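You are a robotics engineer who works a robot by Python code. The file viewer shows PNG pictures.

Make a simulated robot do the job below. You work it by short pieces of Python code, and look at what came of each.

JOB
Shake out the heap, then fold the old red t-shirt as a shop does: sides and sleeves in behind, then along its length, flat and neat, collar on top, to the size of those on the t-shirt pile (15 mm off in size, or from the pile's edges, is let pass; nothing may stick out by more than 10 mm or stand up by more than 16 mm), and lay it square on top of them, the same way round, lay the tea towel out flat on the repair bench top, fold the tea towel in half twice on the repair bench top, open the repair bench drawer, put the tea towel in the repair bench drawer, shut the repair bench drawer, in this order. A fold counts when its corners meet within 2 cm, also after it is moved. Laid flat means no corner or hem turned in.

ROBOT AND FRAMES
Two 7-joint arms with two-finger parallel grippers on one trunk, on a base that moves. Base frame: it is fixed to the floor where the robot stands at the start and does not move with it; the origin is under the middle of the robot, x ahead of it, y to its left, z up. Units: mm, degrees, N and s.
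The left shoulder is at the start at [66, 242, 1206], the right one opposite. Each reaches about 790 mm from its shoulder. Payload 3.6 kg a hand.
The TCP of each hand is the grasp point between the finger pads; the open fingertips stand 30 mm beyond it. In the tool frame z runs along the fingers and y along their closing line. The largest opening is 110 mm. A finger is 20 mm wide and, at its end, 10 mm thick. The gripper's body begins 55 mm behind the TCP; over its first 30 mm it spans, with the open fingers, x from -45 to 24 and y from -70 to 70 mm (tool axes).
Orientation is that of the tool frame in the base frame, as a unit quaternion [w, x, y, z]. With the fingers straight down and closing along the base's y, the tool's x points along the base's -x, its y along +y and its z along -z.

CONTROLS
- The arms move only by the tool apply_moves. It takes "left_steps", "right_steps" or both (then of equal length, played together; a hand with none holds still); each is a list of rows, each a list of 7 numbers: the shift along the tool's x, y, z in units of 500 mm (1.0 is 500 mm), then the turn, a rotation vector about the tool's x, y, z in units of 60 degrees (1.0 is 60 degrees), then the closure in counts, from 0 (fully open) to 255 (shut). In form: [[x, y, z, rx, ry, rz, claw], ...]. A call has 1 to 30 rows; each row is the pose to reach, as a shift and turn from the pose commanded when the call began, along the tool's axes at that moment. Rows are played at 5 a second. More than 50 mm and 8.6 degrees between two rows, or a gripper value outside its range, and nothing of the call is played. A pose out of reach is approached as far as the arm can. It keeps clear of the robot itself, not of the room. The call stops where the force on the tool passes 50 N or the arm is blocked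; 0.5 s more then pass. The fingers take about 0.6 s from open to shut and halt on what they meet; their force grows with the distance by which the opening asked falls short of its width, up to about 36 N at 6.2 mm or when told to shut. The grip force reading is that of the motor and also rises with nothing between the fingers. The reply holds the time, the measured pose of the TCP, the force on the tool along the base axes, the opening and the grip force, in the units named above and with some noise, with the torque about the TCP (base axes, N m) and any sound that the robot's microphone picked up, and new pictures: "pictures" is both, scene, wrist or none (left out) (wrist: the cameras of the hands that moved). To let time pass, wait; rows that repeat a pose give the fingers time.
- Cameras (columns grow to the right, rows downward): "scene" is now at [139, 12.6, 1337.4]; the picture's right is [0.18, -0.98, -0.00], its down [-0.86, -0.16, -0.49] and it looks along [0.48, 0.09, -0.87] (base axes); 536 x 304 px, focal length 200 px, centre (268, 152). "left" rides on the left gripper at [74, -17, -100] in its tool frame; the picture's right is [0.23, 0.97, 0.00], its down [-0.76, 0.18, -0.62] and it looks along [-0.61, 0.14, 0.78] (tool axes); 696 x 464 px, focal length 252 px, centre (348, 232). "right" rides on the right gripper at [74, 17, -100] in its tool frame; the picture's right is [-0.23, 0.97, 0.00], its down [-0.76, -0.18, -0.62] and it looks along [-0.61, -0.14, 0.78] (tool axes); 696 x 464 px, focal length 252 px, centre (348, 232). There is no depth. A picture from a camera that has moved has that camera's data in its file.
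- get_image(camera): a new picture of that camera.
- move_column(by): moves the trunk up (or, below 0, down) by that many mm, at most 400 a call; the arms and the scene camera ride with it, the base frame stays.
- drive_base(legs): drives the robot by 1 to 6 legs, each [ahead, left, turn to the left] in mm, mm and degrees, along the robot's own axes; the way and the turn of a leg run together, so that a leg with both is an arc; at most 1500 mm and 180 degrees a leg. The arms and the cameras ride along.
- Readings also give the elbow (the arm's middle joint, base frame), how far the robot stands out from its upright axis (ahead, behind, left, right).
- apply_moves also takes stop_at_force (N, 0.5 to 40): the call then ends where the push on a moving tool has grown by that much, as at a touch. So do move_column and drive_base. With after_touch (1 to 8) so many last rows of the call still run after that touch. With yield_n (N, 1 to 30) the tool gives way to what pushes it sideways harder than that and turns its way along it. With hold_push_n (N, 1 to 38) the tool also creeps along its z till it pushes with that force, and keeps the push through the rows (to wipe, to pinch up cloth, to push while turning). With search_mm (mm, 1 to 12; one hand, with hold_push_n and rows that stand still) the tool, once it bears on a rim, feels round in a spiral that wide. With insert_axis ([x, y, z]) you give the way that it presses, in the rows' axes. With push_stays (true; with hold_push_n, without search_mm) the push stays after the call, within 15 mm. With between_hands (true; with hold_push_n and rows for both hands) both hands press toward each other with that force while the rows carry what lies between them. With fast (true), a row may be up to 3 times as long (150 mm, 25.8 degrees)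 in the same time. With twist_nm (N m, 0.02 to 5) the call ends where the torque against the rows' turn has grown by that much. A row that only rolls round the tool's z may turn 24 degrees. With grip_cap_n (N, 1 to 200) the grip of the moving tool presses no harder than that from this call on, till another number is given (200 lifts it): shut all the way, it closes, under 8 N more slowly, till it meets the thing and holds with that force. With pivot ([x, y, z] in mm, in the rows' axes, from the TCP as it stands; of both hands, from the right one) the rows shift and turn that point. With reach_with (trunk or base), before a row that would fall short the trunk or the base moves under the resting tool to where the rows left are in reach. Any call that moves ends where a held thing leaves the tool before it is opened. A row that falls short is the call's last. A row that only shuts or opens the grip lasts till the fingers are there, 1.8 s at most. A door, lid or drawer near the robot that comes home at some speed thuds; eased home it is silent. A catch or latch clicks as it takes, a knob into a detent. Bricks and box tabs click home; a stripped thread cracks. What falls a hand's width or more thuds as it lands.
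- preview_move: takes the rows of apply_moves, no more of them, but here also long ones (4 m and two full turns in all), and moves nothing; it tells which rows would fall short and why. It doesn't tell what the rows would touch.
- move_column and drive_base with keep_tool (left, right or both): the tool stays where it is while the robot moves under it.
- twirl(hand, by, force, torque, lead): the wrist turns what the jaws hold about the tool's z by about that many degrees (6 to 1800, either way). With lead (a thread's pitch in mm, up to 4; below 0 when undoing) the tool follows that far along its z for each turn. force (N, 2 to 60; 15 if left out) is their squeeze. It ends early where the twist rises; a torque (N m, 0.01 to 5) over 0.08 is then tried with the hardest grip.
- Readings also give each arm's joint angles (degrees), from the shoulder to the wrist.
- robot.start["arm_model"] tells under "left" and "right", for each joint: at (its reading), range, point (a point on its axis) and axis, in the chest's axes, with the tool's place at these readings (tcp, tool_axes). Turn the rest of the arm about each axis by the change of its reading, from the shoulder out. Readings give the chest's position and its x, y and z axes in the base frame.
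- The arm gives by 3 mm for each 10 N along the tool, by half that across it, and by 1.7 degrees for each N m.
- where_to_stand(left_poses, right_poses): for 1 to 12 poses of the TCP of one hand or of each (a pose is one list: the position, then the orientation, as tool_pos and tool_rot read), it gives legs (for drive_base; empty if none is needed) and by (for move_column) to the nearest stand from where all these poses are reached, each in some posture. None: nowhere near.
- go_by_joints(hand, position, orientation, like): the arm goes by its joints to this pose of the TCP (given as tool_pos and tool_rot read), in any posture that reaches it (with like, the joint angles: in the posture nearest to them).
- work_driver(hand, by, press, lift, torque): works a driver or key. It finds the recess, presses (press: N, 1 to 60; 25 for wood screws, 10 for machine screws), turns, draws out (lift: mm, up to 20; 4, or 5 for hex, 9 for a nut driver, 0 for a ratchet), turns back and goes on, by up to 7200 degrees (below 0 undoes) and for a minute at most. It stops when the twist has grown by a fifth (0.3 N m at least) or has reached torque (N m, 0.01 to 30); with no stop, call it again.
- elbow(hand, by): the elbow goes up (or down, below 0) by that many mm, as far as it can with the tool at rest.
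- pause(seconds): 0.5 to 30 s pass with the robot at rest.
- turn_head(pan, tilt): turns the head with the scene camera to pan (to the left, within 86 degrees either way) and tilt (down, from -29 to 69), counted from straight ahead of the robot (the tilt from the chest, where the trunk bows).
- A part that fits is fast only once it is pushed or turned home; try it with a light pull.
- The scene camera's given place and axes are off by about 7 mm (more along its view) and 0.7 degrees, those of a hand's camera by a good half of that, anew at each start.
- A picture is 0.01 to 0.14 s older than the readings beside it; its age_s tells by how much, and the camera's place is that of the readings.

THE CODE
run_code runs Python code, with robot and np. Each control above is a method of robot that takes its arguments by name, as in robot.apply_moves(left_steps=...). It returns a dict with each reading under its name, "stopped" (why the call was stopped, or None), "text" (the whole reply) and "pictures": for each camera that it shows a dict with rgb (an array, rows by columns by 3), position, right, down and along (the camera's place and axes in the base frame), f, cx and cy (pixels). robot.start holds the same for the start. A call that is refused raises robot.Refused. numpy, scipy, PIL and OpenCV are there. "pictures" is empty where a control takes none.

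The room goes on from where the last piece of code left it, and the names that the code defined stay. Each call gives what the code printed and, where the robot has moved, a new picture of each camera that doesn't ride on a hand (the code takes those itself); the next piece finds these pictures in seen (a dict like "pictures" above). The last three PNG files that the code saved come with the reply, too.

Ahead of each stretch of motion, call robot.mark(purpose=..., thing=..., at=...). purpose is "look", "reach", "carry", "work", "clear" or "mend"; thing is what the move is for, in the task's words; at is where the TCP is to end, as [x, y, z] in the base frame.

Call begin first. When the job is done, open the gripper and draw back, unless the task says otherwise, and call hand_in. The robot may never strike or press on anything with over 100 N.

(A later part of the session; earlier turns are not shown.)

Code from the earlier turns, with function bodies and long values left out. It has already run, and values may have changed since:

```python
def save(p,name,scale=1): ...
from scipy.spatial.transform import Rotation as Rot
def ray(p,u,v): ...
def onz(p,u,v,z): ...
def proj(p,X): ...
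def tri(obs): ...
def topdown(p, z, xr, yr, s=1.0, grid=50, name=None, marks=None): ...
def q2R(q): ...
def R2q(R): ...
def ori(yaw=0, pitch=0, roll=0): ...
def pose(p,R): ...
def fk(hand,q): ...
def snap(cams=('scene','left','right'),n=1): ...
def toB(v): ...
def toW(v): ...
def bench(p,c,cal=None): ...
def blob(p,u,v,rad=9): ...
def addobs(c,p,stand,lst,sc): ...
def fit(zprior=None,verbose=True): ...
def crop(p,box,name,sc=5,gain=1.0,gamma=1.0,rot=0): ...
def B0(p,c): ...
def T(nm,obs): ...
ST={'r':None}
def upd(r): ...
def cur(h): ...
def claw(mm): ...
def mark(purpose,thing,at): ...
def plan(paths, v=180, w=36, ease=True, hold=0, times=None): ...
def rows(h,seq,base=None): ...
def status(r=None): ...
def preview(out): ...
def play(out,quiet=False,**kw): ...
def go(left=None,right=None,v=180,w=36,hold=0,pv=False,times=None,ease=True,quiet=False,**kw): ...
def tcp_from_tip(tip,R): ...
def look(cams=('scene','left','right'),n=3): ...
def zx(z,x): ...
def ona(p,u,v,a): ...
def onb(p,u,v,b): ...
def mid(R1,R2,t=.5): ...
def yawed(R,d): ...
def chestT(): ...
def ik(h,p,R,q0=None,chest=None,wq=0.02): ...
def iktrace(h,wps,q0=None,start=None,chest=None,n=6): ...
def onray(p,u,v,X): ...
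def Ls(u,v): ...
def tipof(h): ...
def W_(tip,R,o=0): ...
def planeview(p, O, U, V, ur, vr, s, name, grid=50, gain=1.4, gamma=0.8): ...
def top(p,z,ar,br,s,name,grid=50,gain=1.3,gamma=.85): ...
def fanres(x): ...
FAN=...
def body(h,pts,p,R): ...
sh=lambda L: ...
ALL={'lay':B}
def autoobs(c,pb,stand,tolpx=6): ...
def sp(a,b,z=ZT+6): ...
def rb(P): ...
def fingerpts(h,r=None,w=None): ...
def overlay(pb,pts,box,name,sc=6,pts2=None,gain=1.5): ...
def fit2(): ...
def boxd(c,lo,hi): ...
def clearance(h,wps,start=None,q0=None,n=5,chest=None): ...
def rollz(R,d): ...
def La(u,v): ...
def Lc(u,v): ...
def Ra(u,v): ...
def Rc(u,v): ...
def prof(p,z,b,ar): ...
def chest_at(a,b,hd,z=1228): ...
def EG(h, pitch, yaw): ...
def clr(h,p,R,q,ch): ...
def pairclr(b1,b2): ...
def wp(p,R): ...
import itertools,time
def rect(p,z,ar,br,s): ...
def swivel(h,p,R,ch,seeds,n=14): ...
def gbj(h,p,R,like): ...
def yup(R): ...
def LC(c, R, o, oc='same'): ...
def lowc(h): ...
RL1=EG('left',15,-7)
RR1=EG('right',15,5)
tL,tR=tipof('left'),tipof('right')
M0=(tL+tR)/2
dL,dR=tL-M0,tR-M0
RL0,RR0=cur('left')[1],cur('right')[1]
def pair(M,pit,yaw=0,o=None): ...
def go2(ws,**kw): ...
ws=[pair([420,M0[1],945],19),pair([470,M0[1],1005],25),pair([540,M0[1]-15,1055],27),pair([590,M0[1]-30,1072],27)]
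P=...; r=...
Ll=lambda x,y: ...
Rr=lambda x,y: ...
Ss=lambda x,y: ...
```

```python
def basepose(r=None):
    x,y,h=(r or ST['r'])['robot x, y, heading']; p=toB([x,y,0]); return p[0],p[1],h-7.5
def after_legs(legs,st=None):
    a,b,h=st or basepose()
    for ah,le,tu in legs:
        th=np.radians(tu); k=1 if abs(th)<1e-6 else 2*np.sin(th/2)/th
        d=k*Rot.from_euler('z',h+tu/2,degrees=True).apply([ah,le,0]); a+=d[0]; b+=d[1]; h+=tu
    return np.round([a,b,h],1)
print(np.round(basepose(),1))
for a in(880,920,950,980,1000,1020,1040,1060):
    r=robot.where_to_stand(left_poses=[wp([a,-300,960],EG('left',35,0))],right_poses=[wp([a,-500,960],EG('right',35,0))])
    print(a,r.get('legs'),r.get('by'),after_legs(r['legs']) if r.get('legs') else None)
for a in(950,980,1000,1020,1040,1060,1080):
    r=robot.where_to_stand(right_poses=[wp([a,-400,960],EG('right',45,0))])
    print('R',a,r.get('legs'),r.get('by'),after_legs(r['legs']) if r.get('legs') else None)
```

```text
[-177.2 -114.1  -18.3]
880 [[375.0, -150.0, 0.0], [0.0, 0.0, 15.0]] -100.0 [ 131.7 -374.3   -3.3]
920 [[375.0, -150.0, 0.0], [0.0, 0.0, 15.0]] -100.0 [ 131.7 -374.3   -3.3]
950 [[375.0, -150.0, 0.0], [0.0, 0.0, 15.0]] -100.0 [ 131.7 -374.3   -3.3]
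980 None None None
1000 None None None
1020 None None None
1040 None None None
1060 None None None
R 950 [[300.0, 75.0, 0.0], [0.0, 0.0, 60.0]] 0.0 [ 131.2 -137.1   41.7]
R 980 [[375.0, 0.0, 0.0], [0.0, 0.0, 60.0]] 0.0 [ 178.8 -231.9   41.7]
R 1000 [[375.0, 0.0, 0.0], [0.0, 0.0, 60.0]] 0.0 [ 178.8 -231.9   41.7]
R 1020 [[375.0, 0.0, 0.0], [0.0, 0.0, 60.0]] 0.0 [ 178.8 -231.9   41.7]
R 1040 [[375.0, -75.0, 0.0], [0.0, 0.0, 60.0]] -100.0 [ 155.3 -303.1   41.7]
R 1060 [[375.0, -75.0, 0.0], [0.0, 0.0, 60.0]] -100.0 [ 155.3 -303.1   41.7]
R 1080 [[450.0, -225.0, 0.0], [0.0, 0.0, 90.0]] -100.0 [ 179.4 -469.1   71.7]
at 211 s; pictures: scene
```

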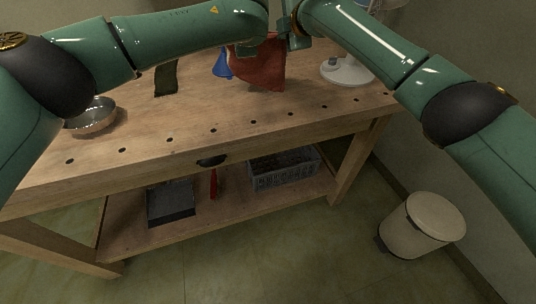

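```python
def chest_at(a,b,hd,z=1228):
    off=np.interp(z,[1030,1130,1208,1228,1300],[104,73,47,40.7,18]); pit=np.interp(z,[1030,1130,1208,1228,1300],[17.2,11.8,7.4,6.5,3])
    Rz=Rot.from_euler('z',hd,degrees=True)
    return np.array([a,b,z])+Rz.apply([off,0,0]),(Rz*Rot.from_euler('y',pit,degrees=True)).as_matrix()
def FG(phi,gam,up=True):
    ph,ga=np.radians([phi,gam]); e=np.array([0,np.cos(ph),-np.sin(ph)]); A=np.array([1.,0,0])
    z=np.cos(ga)*A+np.sin(ga)*e; x=np.sin(ga)*A-np.cos(ga)*e
    return zx(z,x if up else -x)
def NG(pitch,yaw,side):
    return EG('left' if side>0 else 'right',pitch,yaw)
seeds={'left':[[95,5,-90,50,55,-80,10],[95,5,-90,50,55,-80,150],[95,5,-90,50,55,-80,-150],[95,5,-90,50,100,-80,-90]],'right':[[80,5,-50,50,50,-55,-60],[80,5,-50,50,50,-55,100],[80,5,-50,50,90,-55,30],[80,5,-50,50,90,-55,-150]]}
def best(h,tip,R,ch,q0=None):
    p=tcp_from_tip(tip,R); o=[clr(h,p,R,q,ch) for q in ([q0] if q0 is not None else seeds[h])]
    return min(o,key=lambda t:t[1]*10-min(t[3].min(),40))
def rep(nh,Rn,fh,Rf,st,bn=-490):
    ch=chest_at(*st); qn=qf=None; s=''
    for d in([0,0,0],[0,140,160]):
        n=best(nh,np.array([868,bn,938])+d,Rn,ch,qn); f=best(fh,np.array([975,-505,938])+d,Rf,ch,qf); qn,qf=n[0],f[0]
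        s+=f"\n   near {qn.round()} e{n[1]:.0f} {n[3]} far {qf.round()} e{f[1]:.0f} {f[3]} pair {pairclr(n[4],f[4]):.0f}"
    return s
for st in[(180,-400,-20,1130),(180,-360,-25,1100),(180,-330,-30,1100)]:
    for (pn,yn),(ph,ga) in itertools.product([(25,-10),(25,5)],[(110,45),(120,50)]):
        print('T1',st,pn,yn,ph,ga,rep('right',NG(pn,yn,-1),'left',FG(ph,ga),st))
for st in[(180,-260,0,1130),(180,-230,-4,1100)]:
    for (pn,yn),(ph,ga) in itertools.product([(25,-30),(25,-45)],[(85,42),(75,42)]):
        print('T2',st,pn,yn,ph,ga,rep('left',NG(pn,yn,1),'right',FG(ph,ga),st,-482))
```

```text
T1 (180, -400, -20, 1130) 25 -10 110 45 
   near [ 66. -17. -57.  65.   8. -79. -12.] e0 [ 27. 129.  23. 144.] far [ 97.  24. -90.  67.  65. -64. -78.] e0 [154.  72.  59.  34.] pair -26
   near [111. -23. -90.  59.  57. -77.  13.] e41 [-21.  74. 183.  49.] far [111.  45. -83.  80.  87. -78. -91.] e0 [263. 133. 194. -12.] pair -32
T1 (180, -400, -20, 1130) 25 -10 120 50 
   near [ 66. -17. -57.  65.   8. -79. -12.] e0 [ 27. 129.  23. 144.] far [ 95.  28. -85.  67.  70. -56. -84.] e0 [172.  53.  53.  34.] pair -17
   near [111. -23. -90.  59.  57. -77.  13.] e41 [-21.  74. 183.  49.] far [108.  47. -77.  78.  94. -73. -96.] e0 [283. 129. 193. -23.] pair -17
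T1 (180, -400, -20, 1130) 25 5 110 45 
   near [ 64. -10. -55.  73.  18. -66. -31.] e0 [  3. 158.  17. 144.] far [ 97.  24. -90.  67.  65. -64. -78.] e0 [154.  72.  59.  34.] pair -22
   near [111. -23. -90.  56.  58. -66.  -1.] e10 [-21.  95. 183.  66.] far [111.  45. -83.  80.  87. -78. -91.] e0 [263. 133. 194. -12.] pair -22
T1 (180, -400, -20, 1130) 25 5 120 50 
   near [ 64. -10. -55.  73.  18. -66. -31.] e0 [  3. 158.  17. 144.] far [ 95.  28. -85.  67.  70. -56. -84.] e0 [172.  53.  53.  34.] pair -5
   near [111. -23. -90.  56.  58. -66.  -1.] e10 [-21.  95. 183.  66.] far [108.  47. -77.  78.  94. -73. -96.] e0 [283. 129. 193. -23.] pair -5
T1 (180, -360, -25, 1100) 25 -10 110 45 
   near [ 70. -18. -55.  67.  12. -79. -17.] e0 [ 42. 129.  11. 144.] far [101.  28. -89.  72.  67. -72. -72.] e0 [154.  49.  59.  34.] pair -26
   near [118. -23. -90.  61.  61. -73.  10.] e41 [ -6.  74. 183.  49.] far [116.  48. -81.  83.  89. -86. -85.] e0 [263. 133. 160. -12.] pair -30
T1 (180, -360, -25, 1100) 25 -10 120 50 
   near [ 70. -18. -55.  67.  12. -79. -17.] e0 [ 42. 129.  11. 144.] far [ 98.  32. -83.  73.  70. -63. -77.] e0 [172.  34.  53.  34.] pair -17
   near [118. -23. -90.  61.  61. -73.  10.] e41 [ -6.  74. 183.  49.] far [112.  51. -76.  82.  94. -80. -89.] e0 [283. 129. 160. -23.] pair -17
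T1 (180, -360, -25, 1100) 25 5 110 45 
   near [ 69. -11. -54.  73.  25. -67. -36.] e0 [ 12. 158.   3. 144.] far [101.  28. -89.  72.  67. -72. -72.] e0 [154.  49.  59.  34.] pair -22
   near [118. -23. -90.  56.  64. -62.  -5.] e11 [ -6.  95. 183.  66.] far [116.  48. -81.  83.  89. -86. -85.] e0 [263. 133. 160. -12.] pair -22
T1 (180, -360, -25, 1100) 25 5 120 50 
   near [ 69. -11. -54.  73.  25. -67. -36.] e0 [ 12. 158.   3. 144.] far [ 98.  32. -83.  73.  70. -63. -77.] e0 [172.  34.  53.  34.] pair -5
   near [118. -23. -90.  56.  64. -62.  -5.] e11 [ -6.  95. 183.  66.] far [112.  51. -76.  82.  94. -80. -89.] e0 [283. 129. 160. -23.] pair -5
T1 (180, -330, -30, 1100) 25 -10 110 45 
   near [ 72. -21. -57.  62.  14. -72. -20.] e0 [ 48. 129.  23. 144.] far [101.  32. -88.  74.  67. -74. -69.] e0 [154.  42.  59.  34.] pair -26
   near [118. -23. -90.  62.  60. -67.   6.] e48 [ 12.  74. 183.  49.] far [116.  52. -81.  87.  88. -89. -81.] e0 [263. 133. 158. -12.] pair -28
T1 (180, -330, -30, 1100) 25 -10 120 50 
   near [ 72. -21. -57.  62.  14. -72. -20.] e0 [ 48. 129.  23. 144.] far [102.  37. -91.  75.  71. -62. -71.] e0 [172.  37.  53.  34.] pair -17
   near [118. -23. -90.  62.  60. -67.   6.] e48 [ 12.  74. 183.  49.] far [117.  56. -83.  85.  95. -79. -85.] e0 [283. 129. 158. -23.] pair -17
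T1 (180, -330, -30, 1100) 25 5 110 45 
   near [ 72. -13. -56.  67.  27. -60. -41.] e0 [ 16. 158.  17. 144.] far [101.  32. -88.  74.  67. -74. -69.] e0 [154.  42.  59.  34.] pair -22
   near [118. -23. -90.  57.  63. -56. -10.] e20 [  9.  95. 183.  66.] far [116.  52. -81.  87.  88. -89. -81.] e0 [263. 133. 158. -12.] pair -22
T1 (180, -330, -30, 1100) 25 5 120 50 
   near [ 72. -13. -56.  67.  27. -60. -41.] e0 [ 16. 158.  17. 144.] far [102.  37. -91.  75.  71. -62. -71.] e0 [172.  37.  53.  34.] pair -5
   near [118. -23. -90.  57.  63. -56. -10.] e20 [  9.  95. 183.  66.] far [117.  56. -83.  85.  95. -79. -85.] e0 [283. 129. 158. -23.] pair -5
T2 (180, -260, 0, 1130) 25 -30 85 42 
   near [ 93. -16. -98.  51.  37. -45.  -5.] e0 [151.  61.  23. 142.] far [ 79. -22.  51.  63.  -8. -76. 172.] e0 [ 98. 175.  73.  35.] pair -25
   near [112.  13. -93.  85.  61. -56. -11.] e0 [293.  59. 183.  36.] far [ 133.  -23.  147.   47. -107.  -45.  172.] e22 [142. 155. 220.  30.] pair 6
T2 (180, -260, 0, 1130) 25 -30 75 42 
   near [ 93. -16. -98.  51.  37. -45.  -5.] e0 [151.  61.  23. 142.] far [ 82. -22.  58.  63.  -3. -79. 172.] e0 [ 79. 186.  61.  35.] pair -11
   near [112.  13. -93.  85.  61. -56. -11.] e0 [293.  59. 183.  36.] far [134. -23. 147.  51. -98. -45. 172.] e11 [143. 165. 220.  35.] pair 9
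T2 (180, -260, 0, 1130) 25 -45 85 42 
   near [ 70. -18. -48.  51.  37. -45. -71.] e0 [181.  59.  23. 141.] far [ 79. -22.  51.  63.  -8. -76. 172.] e0 [ 98. 175.  73.  35.] pair -1
   near [ 78.   2. -39.  81.  63. -76. -62.] e0 [309.  57.  86.  18.] far [ 133.  -23.  147.   47. -107.  -45.  172.] e22 [142. 155. 220.  30.] pair 7
T2 (180, -260, 0, 1130) 25 -45 75 42 
   near [ 70. -18. -48.  51.  37. -45. -71.] e0 [181.  59.  23. 141.] far [ 82. -22.  58.  63.  -3. -79. 172.] e0 [ 79. 186.  61.  35.] pair 11
   near [ 78.   2. -39.  81.  63. -76. -62.] e0 [309.  57.  86.  18.] far [134. -23. 147.  51. -98. -45. 172.] e11 [143. 165. 220.  35.] pair 11
T2 (180, -230, -4, 1100) 25 -30 85 42 
   near [ 97. -13. -95.  56.  41. -53.  -3.] e0 [151.  61.  23. 142.] far [ 85. -23.  52.  60.  -9. -78. 172.] e0 [ 99. 175.  73.  35.] pair -28
   near [115.  14. -88.  86.  64. -65. -10.] e0 [293.  59. 174.  36.] far [ 136.  -23.  147.   43. -105.  -49.  172.] e23 [149. 155. 198.  30.] pair 4
T2 (180, -230, -4, 1100) 25 -30 75 42 
   near [ 97. -13. -95.  56.  41. -53.  -3.] e0 [151.  61.  23. 142.] far [ 88. -22.  61.  59.  -5. -81. 172.] e0 [ 79. 186.  61.  35.] pair -13
   near [115.  14. -88.  86.  64. -65. -10.] e0 [293.  59. 174.  36.] far [137. -23. 147.  47. -96. -50. 172.] e13 [150. 165. 198.  35.] pair 9
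T2 (180, -230, -4, 1100) 25 -45 85 42 
   near [ 99.  -7. -96.  57.  48. -34. -25.] e0 [181.  50.  23. 141.] far [ 85. -23.  52.  60.  -9. -78. 172.] e0 [ 99. 175.  73.  35.] pair -3
   near [117.  19. -92.  84.  76. -43. -36.] e0 [309.  57. 176.  18.] far [ 136.  -23.  147.   43. -105.  -49.  172.] e23 [149. 155. 198.  30.] pair 7
T2 (180, -230, -4, 1100) 25 -45 75 42 
   near [ 99.  -7. -96.  57.  48. -34. -25.] e0 [181.  50.  23. 141.] far [ 88. -22.  61.  59.  -5. -81. 172.] e0 [ 79. 186.  61.  35.] pair 11
   near [117.  19. -92.  84.  76. -43. -36.] e0 [309.  57. 176.  18.] far [137. -23. 147.  47. -96. -50. 172.] e13 [150. 165. 198.  35.] pair 11
at 211 s; pictures: none, as the robot has not moved
```

```python
from scipy.optimize import minimize
def t2poses(yl,pl,ph,ga,roll=25):
    Rn=EG('left',pl,yl); Rf=FG(ph,ga); out=[]
    # (left tip, R, right tip, R): final, half way, hanging
    out.append(([868,-462,938],Rn,[975,-505,938],Rf))
    out.append(([868,-420,1020],Rot.from_euler('x',-roll*.6,degrees=True)*Rn,[975,-440,1055],Rf))
    out.append(([868,-362,1068],Rot.from_euler('x',-roll,degrees=True)*Rn,[975,-352,1105],Rf))
    return out
def t2eval(x,show=False):
    bb,hd,cz,yl,pl,ph,ga=x; ch=chest_at(178,bb,hd,cz); ql=[95,5,-90,50,55,-70,-10]; qr=[85,0,-50,40,60,-60,-140]; c=0
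    for tl,Rl,tr,Rr_ in t2poses(yl,pl,ph,ga):
        l=clr('left',tcp_from_tip(tl,Rl),Rl,ql,ch); r_=clr('right',tcp_from_tip(tr,Rr_),Rr_,qr,ch); ql,qr=l[0],r_[0]; pc=pairclr(l[4],r_[4])
        c+=5*(l[1]+r_[1])+sum(max(0,t-v)**1.5/5 for v,t in[(pc,35),(r_[3][0],55),(l[3][1],40),(l[3][2],20),(r_[3][2],25),(l[3][3],30),(r_[3][3],30),(ql[3],30),(qr[3],25),(qr[1],-14),(ql[1],-14),(qr[6],-160)])
        if show: print('  L',ql.round(),round(l[1]),l[3],'R',qr.round(),round(r_[1]),r_[2][3].round(),r_[3],'pair',round(pc))
    return c+0.05*abs(ph-85)+0.05*abs(ga-50)
t0=time.time()
res=minimize(t2eval,[-230,-6,1120,-32,28,75,42],method='Nelder-Mead',options=dict(maxfev=130,initial_simplex=np.array([-230,-6,1120,-32,28,75,42])+np.vstack([np.zeros(7),np.diag([40,6,30,10,6,10,6])])))
print(res.x.round(1),res.fun,time.time()-t0); t2eval(res.x,True)
```

```text
[-135.7   -8.8 1112.9  -39.2   23.5   77.6   44.3] 83.1403383556713 19.692842483520508
  L [ 94. -20. -94.  36.  41. -35. -20.] 0 [186.  40.  21. 142.] R [  92.   13.  -38.   23.   74.  -62. -169.] 0 [ 533. -486. 1074.] [ 50. 186.  68.  35.] pair 27
  L [ 93.  -3. -81.  63.  27. -41.  -5.] 0 [234.   4.  81.  90.] R [ 101.    9.  -40.   30.   73.  -76. -151.] 0 [ 540. -467. 1122.] [ 73. 179. 179.  35.] pair 34
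  L [ 89.   8. -74.  79.  23. -42.   1.] 0 [291.  18. 107.  40.] R [ 108.   -1.  -43.   25.   71.  -78. -143.] 0 [ 545. -412. 1160.] [128. 168. 195.  25.] pair 36
at 211 s; pictures: none, as the robot has not moved
```

```python
def t2eval(x,show=False,roll=0):
    bb,hd,cz,yl,pl,ph,ga=x; ch=chest_at(178,bb,hd,cz); ql=[95,5,-90,50,55,-70,-10]; qr=[88,10,-50,35,-105,62,10]; c=0
    for tl,Rl,tr,Rr_ in t2poses(yl,pl,ph,ga,roll):
        l=clr('left',tcp_from_tip(tl,Rl),Rl,ql,ch); r_=clr('right',tcp_from_tip(tr,Rr_),Rr_,qr,ch); ql,qr=l[0],r_[0]; pc=pairclr(l[4],r_[4])
        c+=5*(l[1]+r_[1])+sum(max(0,t-v)**1.5/5 for v,t in[(pc,35),(r_[3][0],55),(l[3][1],40),(l[3][2],20),(r_[3][2],25),(l[3][3],30),(r_[3][3],30),(ql[3],30),(qr[3],25),(qr[1],-14),(ql[1],-14),(qr[4],-155)])
        if show: print('  L',ql.round(),round(l[1]),l[3],'R',qr.round(),round(r_[1]),r_[2][3].round(),r_[3],'pair',round(pc))
    return c+0.05*abs(ph-85)+0.05*abs(ga-50)
x0=np.array([-160,-8,1115,-35,26,75,44.])
res=minimize(t2eval,x0,method='Nelder-Mead',options=dict(maxfev=150,initial_simplex=x0+np.vstack([np.zeros(7),np.diag([-30,-5,20,8,5,8,5])])))
print(res.x.round(1),res.fun); t2eval(res.x,True)
```

```text
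[-155.7   -7.1 1119.9  -30.6   22.1   72.7   47.7] 46.09212075246646
  L [ 92. -23. -96.  36.  33. -43.  -4.] 0 [169.  41.  18. 143.] R [  97.   13.  -59.   14. -113.   60.  -25.] 0 [ 545. -489. 1101.] [ 45. 197.  67.  34.] pair 33
  L [101.  -9. -91.  59.  43. -57.  -4.] 0 [219.  28. 100. 110.] R [ 106.   12.  -66.   26. -120.   71.  -10.] 0 [ 544. -485. 1149.] [ 55. 190. 184.  34.] pair 31
  L [106.   3. -88.  75.  50. -63.  -4.] 0 [273.  40. 148.  52.] R [ 113.   -0.  -67.   17. -122.   73.   -5.] 0 [ 548. -417. 1186.] [125. 179. 208.  27.] pair 23
at 211 s; pictures: none, as the robot has not moved
```

```python
for b_ in(-385,-400): print('upper far end',onb(P['right'],435,102.5,b_).round(),'collar tip',onb(P['right'],280+530/4,40+(720-505)/4,b_).round())
ws=[pair([608,-280,1072],27),pair([600,-255,1056],27),pair([548,-250,1040],26),pair([500,-250,1014],24),pair([463,-250,984],21),pair([428,-250,942],18),pair([406,-250,907],15)]
r=go2(ws,pv=True); print(r['text'])
if 'every row is in reach' in r['text']:
    mark('mend','old red t-shirt',ws[-1][1][0])
    r=go2(ws,v=110)
    P=look(); ALL['h7']=P
    crop(P['right'],(150,20,550,330),'r.png',2.2,1.4,.85,rot=-90)
    top(P['scene'],895,(340,640),(-400,-100),3,'s.png',grid=20)
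```

```text
upper far end [ 645. -385.  961.] collar tip [ 681. -385.  956.]
upper far end [ 612. -400.  991.] collar tip [ 641. -400.  986.]
rows 10
PREVIEW every row is in reach
every row is in reach
left [ 375.  -195.7  911.1] z [ 0.96 -0.12 -0.26] x [ 0.12  0.99 -0.  ] F [ 0.2  0.1 -0.3] w 7.0 g 20.7 elb [ 284.   91. 1035.] q [  85.   22. -105.  114.   43. -130.   64.]
right [ 379.5 -303.8  918.1] z [ 0.96  0.08 -0.26] x [ 0.08 -1.   -0.01] F [1.7 2.3 0.7] w 7.8 g 36.1 elb [  15. -544.  938.] q [ 60.  26. -71. 109.   7. -66.  -4.]
stopped: None clock 215.8 chest [-108. -134. 1131.] []
at 216 s; pictures: scene, r.png, s.png
```

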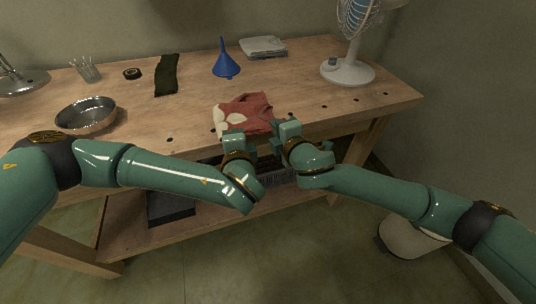

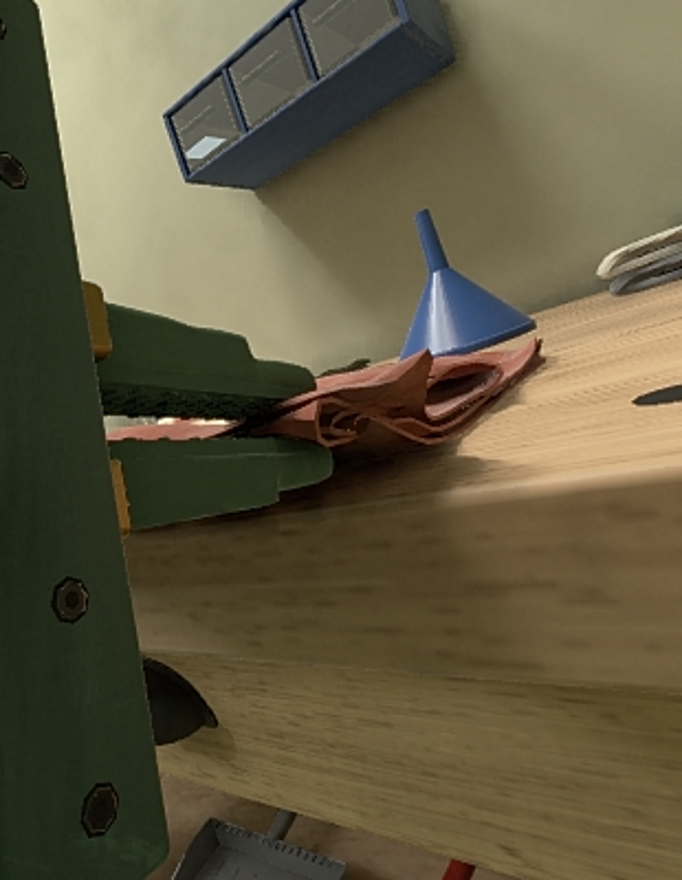

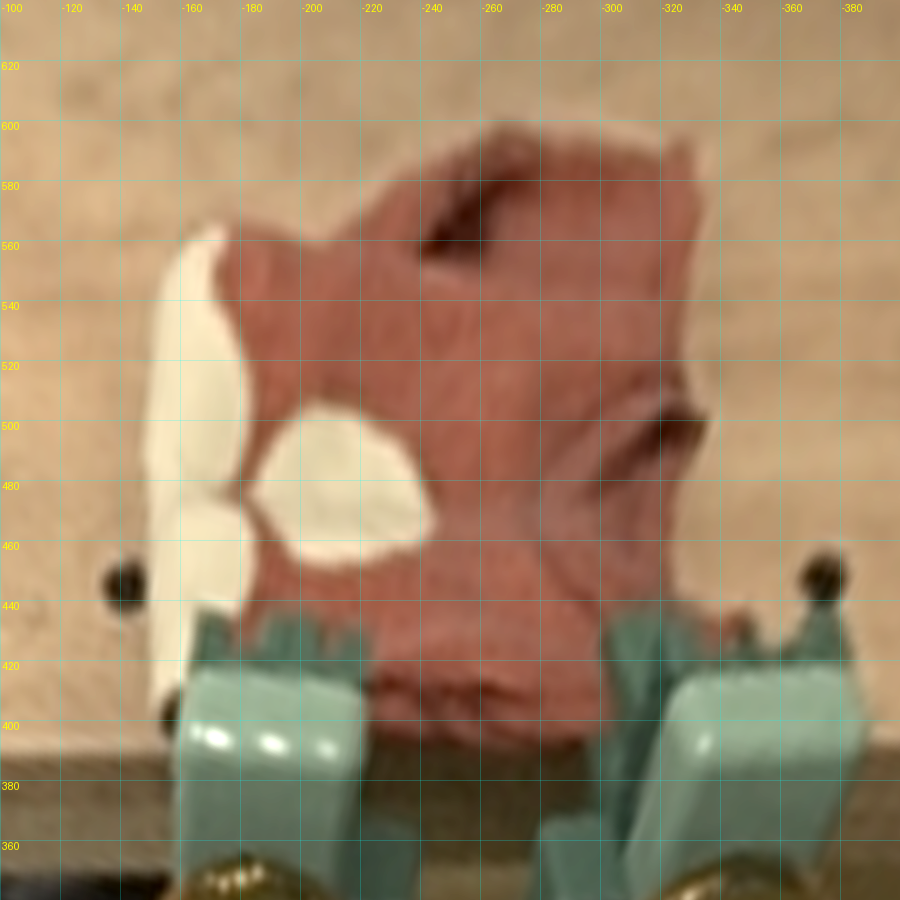

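```python
bl,br=tipof('left')[1],tipof('right')[1]
L=[(cur('left')[0],RL1,44),LC([396,bl,866],RL1,60),LC([352,bl+5,864],RL1,66),([325,bl+20,960],EG('left',35,-15),50)]
Rw=[(cur('right')[0],RR1,44),LC([399,br,871],RR1,60),LC([352,br-4,869],RR1,66),([310,br-45,945],EG('right',25,8),50)]
r=go(left=L,right=Rw,pv=True); print(r['text'])
if 'every row is in reach' in r['text']:
    mark('mend','old red t-shirt',Rw[-1][0])
    r=go(left=L,right=Rw,times=[.4,.4,.45,.8])
    if r['stopped']: print('again'); r=go(left=L[1:],right=Rw[1:],times=[.4,.45,.8])
    P=look(); ALL['h8']=P
    top(P['scene'],895,(340,640),(-400,-100),3,'s.png',grid=20)
    top(P['left'],895,(340,640),(-400,-100),3,'l.png',grid=20)
```

```text
rows 7
PREVIEW every row is in reach
every row is in reach
left [ 325.1 -179.3  959.7] z [ 0.79 -0.21 -0.57] x [ 0.26  0.97 -0.  ] F [ 0.5  0.8 -0.1] w 49.0 g 0.0 elb [ 290.  127. 1065.] q [  89.   30.  -90.  131.   69. -129.   53.]
right [ 309.6 -347.   946.3] z [ 0.9   0.13 -0.43] x [ 0.14 -0.99 -0.  ] F [1.3 1.3 0.7] w 49.1 g 0.1 elb [ -22. -605.  976.] q [ 63.  40. -68. 127.  32. -76.  -9.]
stopped: None clock 218.9 chest [-107. -134. 1130.] []
at 219 s; pictures: scene, s.png, l.png
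```

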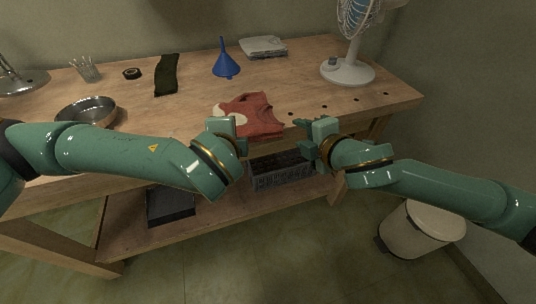

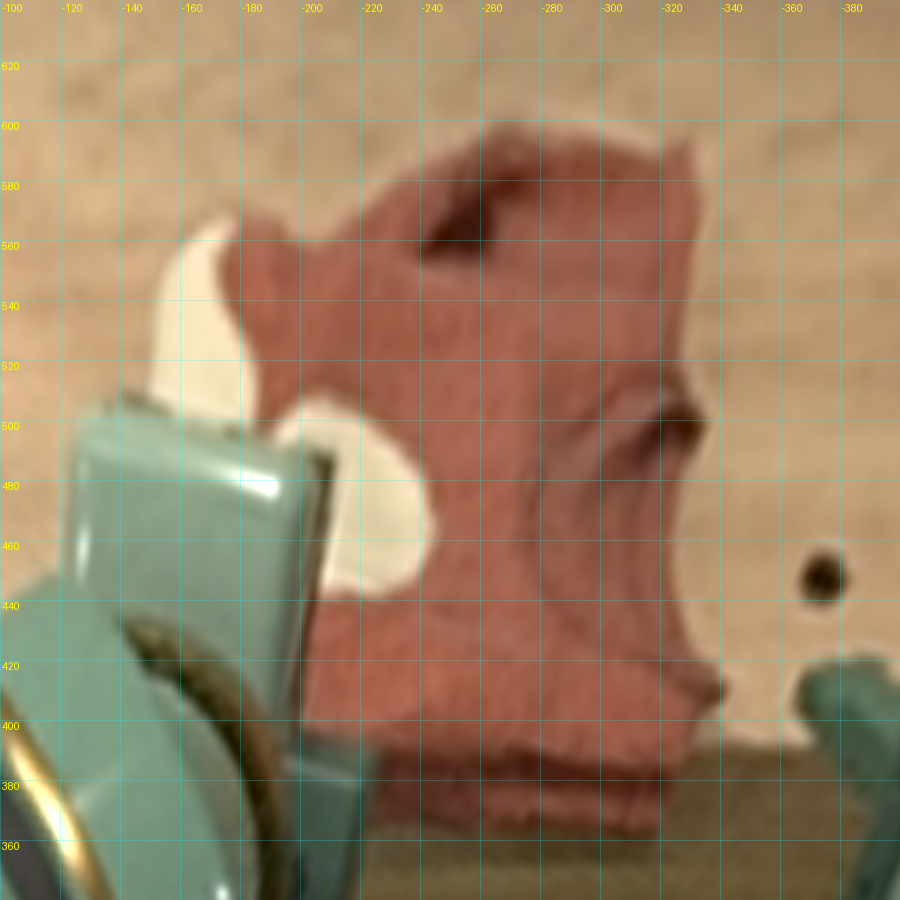

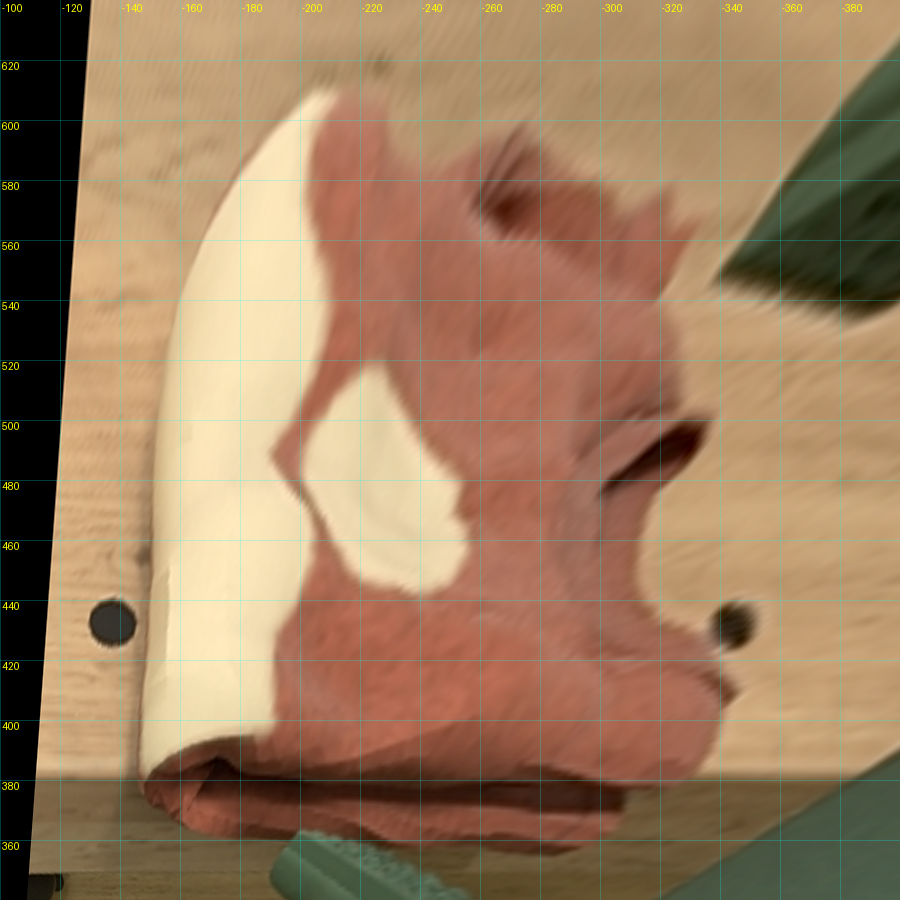

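```python
MS=(-60,-110,-7,1130); chM=chest_at(*MS); ch=chestT()
RRm=zx([0.1,.55,-.83],[0,-1,0]); RLm=zx([0.15,-.45,-.88],[0,1,0])
qr=[75,30,-80,70,-125,90,105]; ql=[75,15,-70,70,95,-100,0]
for nm,tl,Rl,tr,Rr_ in[('hover',[515,-215,1000],RLm,[570,-350,1000],RRm),('pinch',[525,-290,895],RLm,[580,-325,886],RRm),('fold',[485,-275,965],RLm,[490,-322,895],RRm),('T2',[402,-265,900],EG('left',22,-31),[508,-308,888],FG(75,48))]:
    l=clr('left',tcp_from_tip(tl,Rl),Rl,ql,chM); r_=clr('right',tcp_from_tip(tr,Rr_),Rr_,qr if nm!='T2' else [75,30,-80,90,-130,90,10],chM)
    print(nm,'L',l[0].round(),round(l[1]),l[3],'R',r_[0].round(),round(r_[1]),r_[3],'pair',round(pairclr(l[4],r_[4])))
    if nm=='hover': qLh,qRh=l[0],r_[0]
def fkp(h,q,ch):
    tc,Rm,pts=fk(h,q); return ch[1]@tc+ch[0],Rot.from_matrix(ch[1]@Rm),pts@ch[1].T+ch[0]
pR_,RR_,_=fkp('right',qRh,ch); pL_,RL_,_=fkp('left',qLh,ch); print(pR_.round(),pL_.round())
bL=clr('left',*cur('left'),None,ch)[4]; qRn=np.array(ST['r']['right_joint angles'])
for t in np.linspace(0,1,9):
    p,R,pts=fkp('right',qRn+(qRh-qRn)*t,ch); bd=body('right',pts,p,R)
    print(round(t,2),p.round(),R.apply([0,0,1]).round(2),round(pairclr(bL,bd)),'fan',round(min(np.linalg.norm(FAN-c,axis=1).min()-r_ for c,r_ in bd)),'bench',round(min(boxd(c,[375,-850,842],[1005,620,920])-r_ for c,r_ in bd)))
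```

```text
hover L [  91.   13.  -62.   83.  108. -103.   12.] 0 [377. 221. 149. 297.] R [  98.   29.  -68.   55. -109.  107.   74.] 0 [ 74. 204. 156. 262.] pair 129
pinch L [ 82.   0. -65.  67.  91. -90.   0.] 0 [305. 150.  62. 315.] R [  86.   25.  -67.   52. -109.   94.   74.] 0 [ 99. 146.  42. 286.] pair 45
fold L [  88.    5.  -65.   82.  100. -100.   15.] 0 [321. 226. 129. 333.] R [  79.   42.  -64.   87. -109.   90.   93.] 0 [121. 212.  51. 357.] pair 49
T2 L [  70.   10.  -93.  119.   24. -106.   24.] 0 [377. 306.  51. 524.] R [  70.   44.  -67.  116. -164.   80.   46.] 0 [221. 208.  20. 395.] pair 26
[ 390. -483. 1026.] [ 366. -310. 1027.]
0.0 [ 309. -347.  946.] [ 0.9   0.12 -0.43] 88 fan 335 bench 39
0.12 [ 364. -345. 1004.] [ 0.96  0.23 -0.15] 96 fan 288 bench 67
0.25 [ 396. -338. 1057.] [0.92 0.38 0.07] 89 fan 246 bench 60
0.38 [ 410. -328. 1090.] [0.81 0.56 0.17] 88 fan 208 bench 80
0.5 [ 416. -323. 1094.] [0.68 0.72 0.09] 101 fan 182 bench 89
0.62 [ 420. -336. 1077.] [ 0.57  0.81 -0.12] 129 fan 159 bench 85
0.75 [ 420. -371. 1050.] [ 0.47  0.79 -0.4 ] 167 fan 138 bench 83
0.88 [ 411. -424. 1029.] [ 0.35  0.67 -0.66] 209 fan 116 bench 83
1.0 [ 390. -483. 1026.] [ 0.2   0.52 -0.83] 244 fan 90 bench 77
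at 219 s; pictures: none, as the robot has not moved
```

```python
mark('mend','old red t-shirt',[567,-366,1025])
r=gbj('right',pR_,RR_,qRh)
if not r['stopped']:
    L=[((cur('left')[0]+pL_)/2+[0,0,15],mid(cur('left')[1],RL_,.5),45),(pL_,RL_,40)]
    r=go(left=L,pv=True); print(r['text'])
    if 'every row is in reach' in r['text']:
        r=go(left=L,quiet=True)
        def legto(a,b,h):
            a0,b0,h0=basepose(); th=np.radians(h-h0); k=1 if abs(th)<1e-6 else 2*np.sin(th/2)/th
            d=Rot.from_euler('z',-(h0+h)/2,degrees=True).apply([a-a0,b-b0,0])/k
            return [[float(d[0]),float(d[1]),float(h-h0)]]
        r=upd(robot.drive_base(legs=legto(*MS[:3]))); status(); print(np.round(basepose(),1))
        P=look(); ALL['m0']=P
        top(P['right'],897,(340,640),(-400,-100),3,'r.png',grid=20,gain=1.5)
        top(P['left'],897,(340,640),(-400,-100),3,'l.png',grid=20)
        top(P['scene'],897,(340,640),(-400,-100),3,'s.png',grid=20)
```

```text
left [ 324.9 -179.2  959.9] z [ 0.79 -0.22 -0.57] x [ 0.26  0.97 -0.  ] F [ 0.2  0.6 -0.1] w 49.0 g 0.0 elb [ 290.  127. 1065.] q [  89.   30.  -91.  131.   69. -129.   53.]
right [ 389.9 -482.9 1025.7] z [ 0.2   0.52 -0.83] x [-0.09 -0.83 -0.55] F [-0.4  1.4 -0.4] w 49.1 g 0.0 elb [  68. -580. 1121.] q [  98.   29.  -69.   55. -107.  106.   74.]
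stopped: None clock 223.4 chest [-108. -134. 1131.] []
rows 8
PREVIEW every row is in reach
every row is in reach
left [ 509.9 -195.6 1026.6] z [ 0.15 -0.45 -0.88] x [ 0.07  0.89 -0.44] F [0.  0.9 0.3] w 39.1 g 0.1 elb [ 369.  138. 1094.] q [  93.   14.  -65.   84.  109. -100.   10.]
right [ 566.7 -360.6 1025.6] z [ 0.1   0.55 -0.83] x [ 0.07 -0.83 -0.55] F [-0.4  1.6 -0.1] w 49.1 g 0.1 elb [ 270. -519. 1121.] q [  98.   29.  -69.   55. -107.  106.   74.]
stopped: None clock 227.9 chest [  11. -115. 1131.] []
[ -62.1 -104.3   -6.8]
at 228 s; pictures: scene, r.png, l.png, s.png
```

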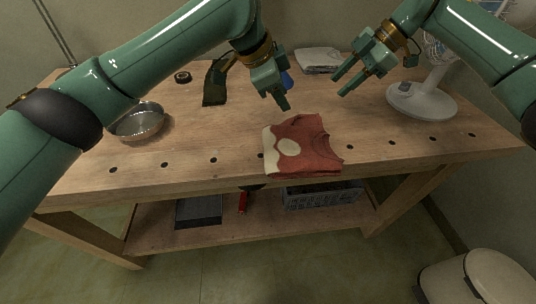

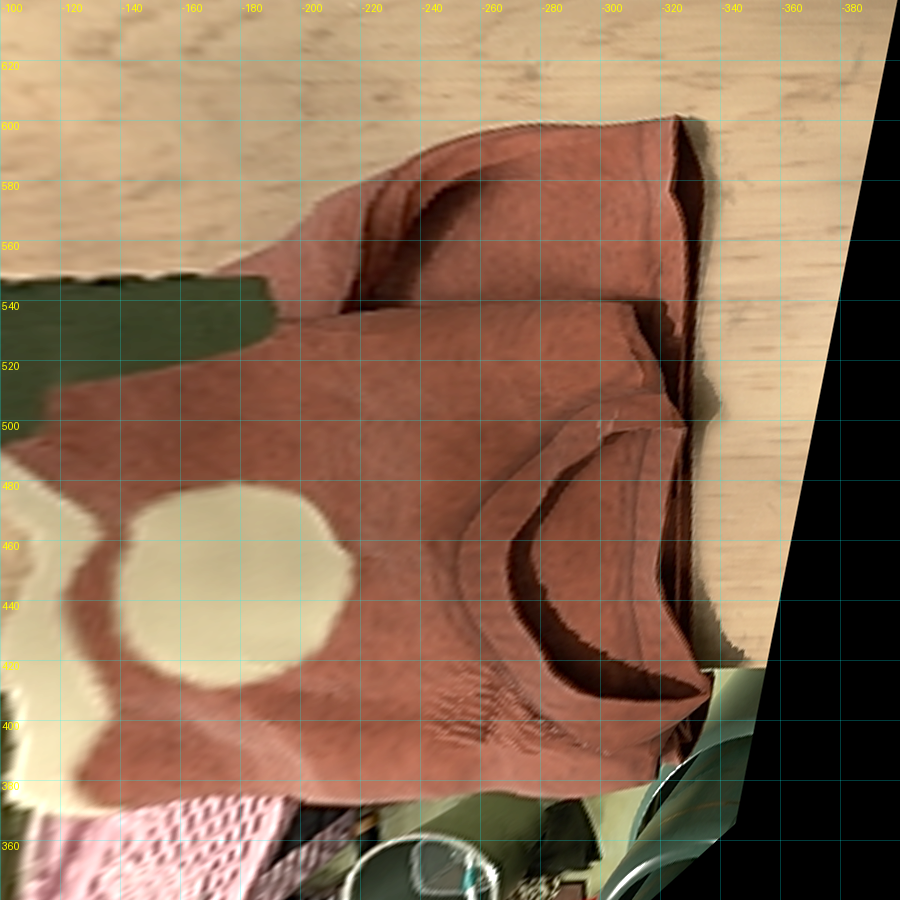

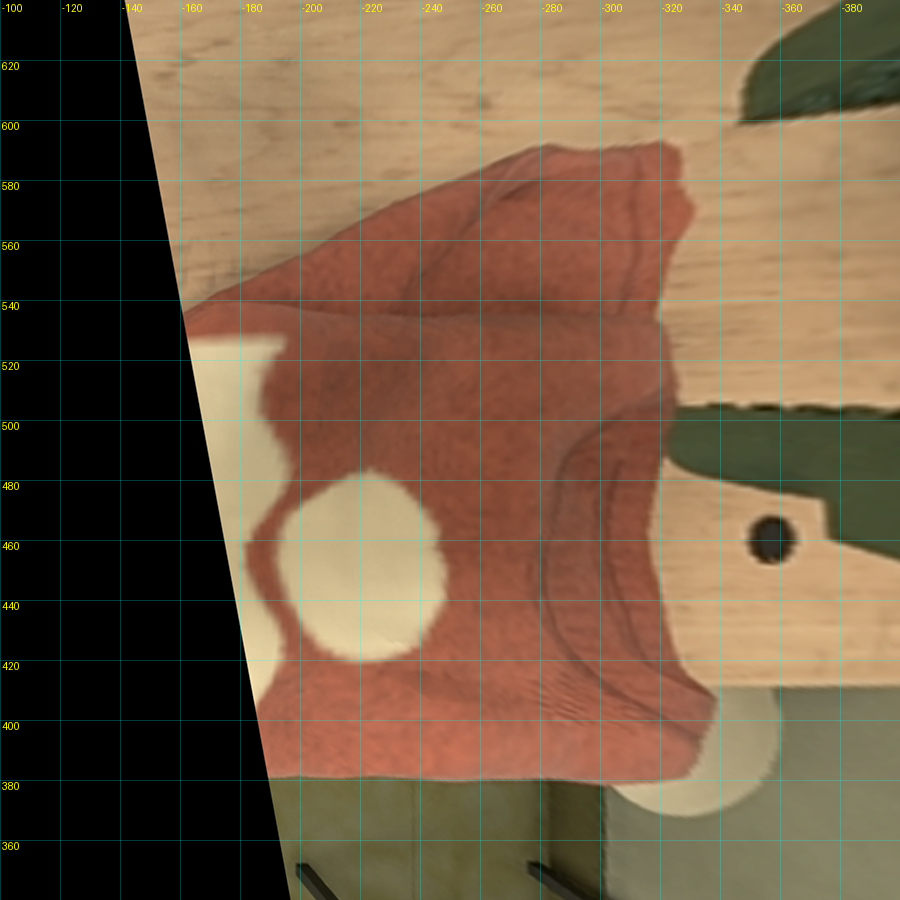

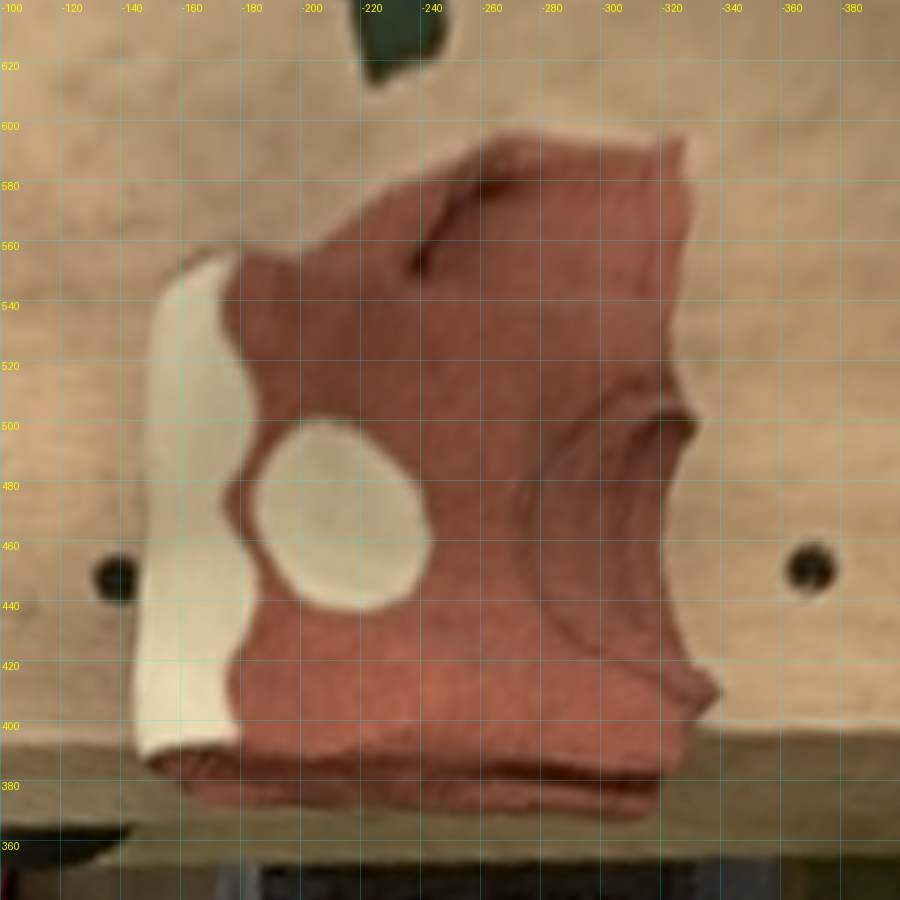

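```python
RLm=zx([-0.03,-.42,-.9],[0,1,0]); RRm=zx([-0.02,.55,-.83],[0,-1,0])
L=[W_([530,-262,950],mid(cur('left')[1],RLm,.7),40),W_([536,-283,922],RLm,40)]
Rw=[W_([592,-330,945],mid(cur('right')[1],RRm,.7),32),W_([599,-318,912],RRm,30)]
ql=clearance('left',L+[W_([536,-283,894],RLm)]); qr=clearance('right',Rw+[W_([599,-318,888],RRm)])
r=go(left=L,right=Rw,pv=True); print(r['text'])
if 'every row is in reach' in r['text']:
    mark('mend','old red t-shirt',Rw[-1][0])
    r=go(left=L,right=Rw,v=130)
    P=look(); ALL['m1']=P
    top(P['right'],893,(460,660),(-380,-200),4.5,'r.png',grid=20,gain=1.5)
    top(P['left'],900,(460,660),(-380,-200),4.5,'l.png',grid=20)
    print(P['left']['position'],P['right']['position'])
```

```text
left [ 529. -249.  977.] q [ 92.   1. -66.  60. 110. -99.   1.] err 0.0 elb [ 364.   65. 1084.] fan/funnel/bench/other [333. 173. 127. 171.]
left [ 537. -270.  949.] q [ 91.  -7. -65.  45. 109. -97.  -6.] err 0.0 elb [ 353.   26. 1082.] fan/funnel/bench/other [310. 140. 100. 180.]
left [ 537. -270.  921.] q [ 88.  -7. -66.  45. 107. -94.  -8.] err 0.0 elb [ 351.   25. 1068.] fan/funnel/bench/other [308. 122.  72. 190.]
right [ 592. -347.  970.] q [  98.   16.  -73.   30. -107.  109.   62.] err 0.0 elb [ 299. -452. 1114.] fan/funnel/bench/other [ 80. 151. 103. 244.]
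right [ 600. -335.  937.] q [  97.    6.  -75.   11. -107.  110.   53.] err 3.9 elb [ 311. -399. 1111.] fan/funnel/bench/other [ 94. 128.  71. 244.]
right [ 600. -335.  913.] q [  95.    6.  -75.   11. -106.  107.   53.] err 5.1 elb [ 310. -399. 1098.] fan/funnel/bench/other [106. 124.  47. 247.]
rows 4
PREVIEW right hand would fall short: row 4 (row 4: the arm is stretched; short by 9.0 mm and 1.0 degrees; the last pose is in reach with the trunk moved by -150.0 mm; with reach_with the robot looks for a place from which the rows are in reach)
right hand would fall short: row 4 (row 4: the arm is stretched; short by 9.0 mm and 1.0 degrees; the last pose is in reach with the trunk moved by -150.0 mm; with reach_with the robot looks for a place from which the rows are in reach)
at 228 s; pictures: scene
```

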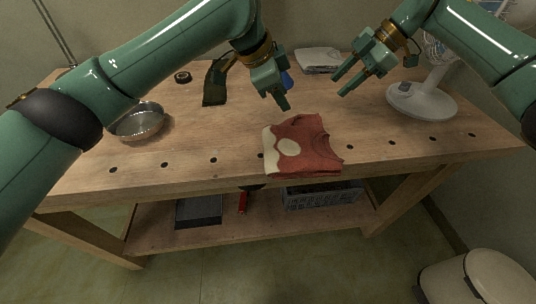

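```python
RRm=Rot.from_euler('z',-18,degrees=True)*zx([-0.03,.55,-.83],[0,-1,0])
Rw=[W_([592,-330,945],mid(cur('right')[1],RRm,.7),32),W_([599,-320,912],RRm,30)]
qr=clearance('right',Rw+[W_([599,-320,888],RRm)])
r=go(left=L,right=Rw,pv=True); print(r['text'])
if 'every row is in reach' in r['text']:
    mark('mend','old red t-shirt',Rw[-1][0])
    r=go(left=L,right=Rw,v=130)
    P=look(); ALL['m1']=P
    top(P['right'],893,(460,660),(-380,-200),4.5,'r.png',grid=20,gain=1.5)
    top(P['left'],900,(460,660),(-380,-200),4.5,'l.png',grid=20)
    print(P['left']['position'],P['right']['position'])
```

```text
right [ 588. -346.  970.] q [  93.   25.  -68.   49. -109.   99.   87.] err 0.0 elb [ 280. -496. 1094.] fan/funnel/bench/other [ 80. 152. 102. 257.]
right [ 595. -336.  937.] q [  90.   22.  -67.   47. -110.   95.   94.] err 0.0 elb [ 283. -485. 1077.] fan/funnel/bench/other [ 93. 131.  71. 261.]
right [ 595. -336.  913.] q [  88.   22.  -67.   46. -110.   92.   93.] err 0.0 elb [ 282. -482. 1065.] fan/funnel/bench/other [104. 127.  47. 269.]
rows 4
PREVIEW every row is in reach
every row is in reach
left [ 537.3 -269.9  948.9] z [-0.03 -0.42 -0.91] x [-0.01  0.91 -0.42] F [ 0.   0.3 -0.1] w 39.1 g 0.0 elb [ 353.   26. 1082.] q [ 91.  -6. -65.  46. 109. -97.  -6.]
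right [ 593.7 -336.8  936.9] z [ 0.14  0.53 -0.83] x [-0.28 -0.79 -0.55] F [-0.4  1.3 -0.1] w 30.1 g 0.0 elb [ 282. -486. 1078.] q [  90.   22.  -68.   47. -110.   95.   94.]
stopped: None clock 229.9 chest [  11. -115. 1131.] []
[ 523.73423248 -163.97057282 1008.21486783] [ 541.35768144 -443.41952723  979.32906368]
at 230 s; pictures: scene, r.png, l.png
```

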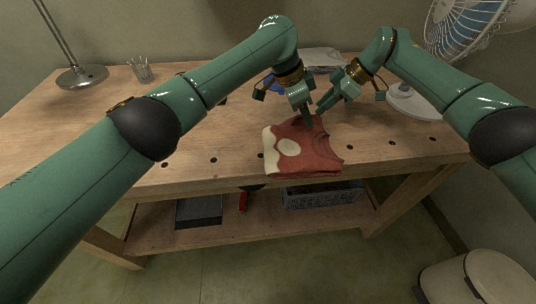

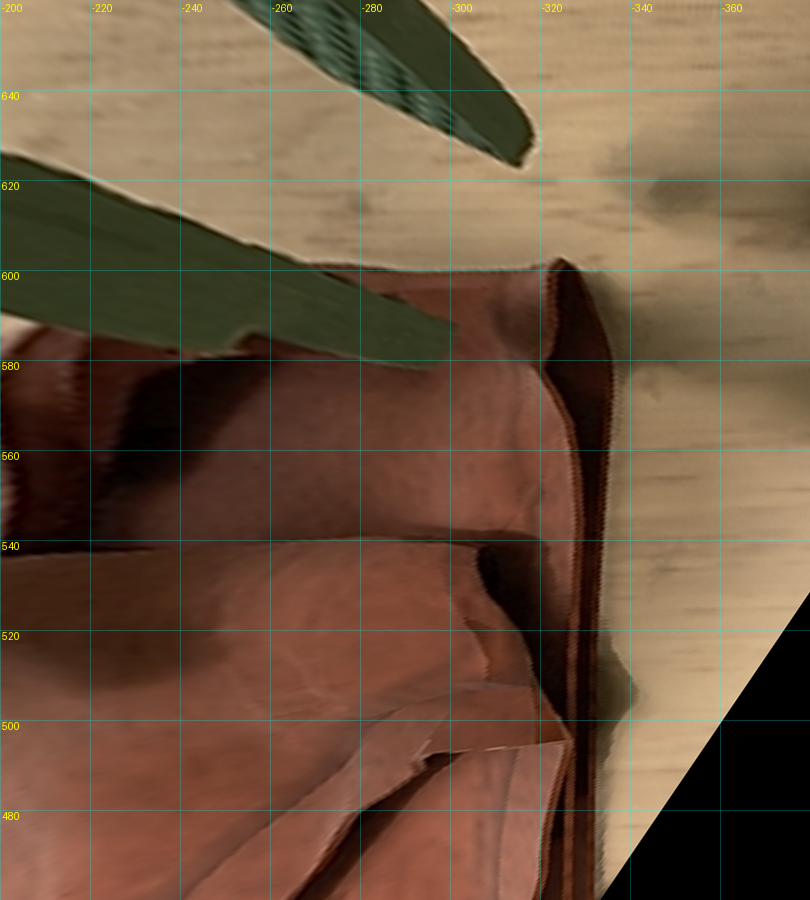

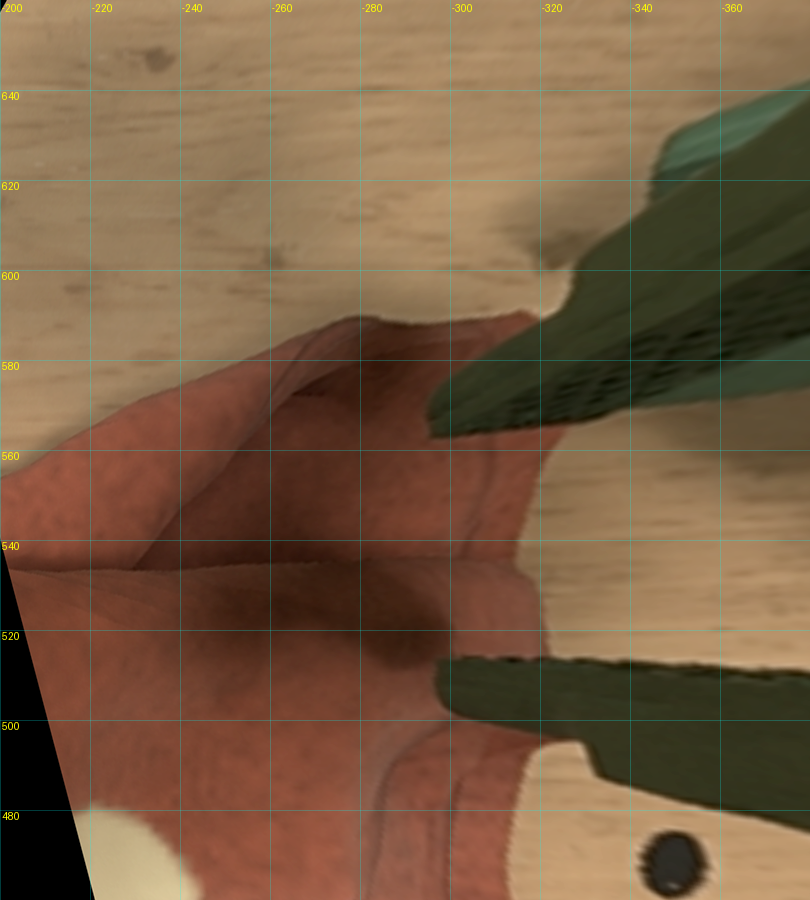

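```python
mark('mend','old red t-shirt',tcp_from_tip([600,-312,889],RRm))
r=go(left=[W_([530,-283,912],RLm,27),W_([530,-283,894.5],RLm,27)],right=[W_([600,-313,904],RRm,30),W_([600,-312,888],RRm,30)],times=[.4,.7],stop_at_force=4)
print(tipof('left').round(1),tipof('right').round(1))
P=look(('left','right'))
u,v=proj(P['right'],tipof('right')); crop(P['right'],(int(u-110),int(v-80),int(u+110),int(v+80)),'r.png',4,1.6,.85)
u,v=proj(P['left'],tipof('left')); crop(P['left'],(int(u-110),int(v-80),int(u+110),int(v+80)),'l.png',4,1.6,.85)
```

```text
left [ 530.5 -270.7  926.2] z [-0.03 -0.42 -0.91] x [-0.01  0.91 -0.42] F [0.3 0.5 0. ] w 27.0 g 0.0 elb [ 351.   31. 1066.] q [ 88.  -5. -66.  48. 107. -95.  -6.]
right [ 596.5 -327.9  919.1] z [ 0.15  0.53 -0.83] x [-0.28 -0.79 -0.55] F [-0.   1.5  1.8] w 30.1 g 0.0 elb [ 283. -479. 1069.] q [  88.   21.  -67.   46. -110.   92.   94.]
stopped: stopped in row 6 (right hand): the force on the tool changed by as much as was asked; the commanded pose now lies on the row's line, as far along as the tool got clock 231.9 chest [  10. -115. 1131.] []
[ 529.6 -283.4  899. ] [ 600.9 -311.9  894.1]
at 232 s; pictures: scene, r.png, l.png
```

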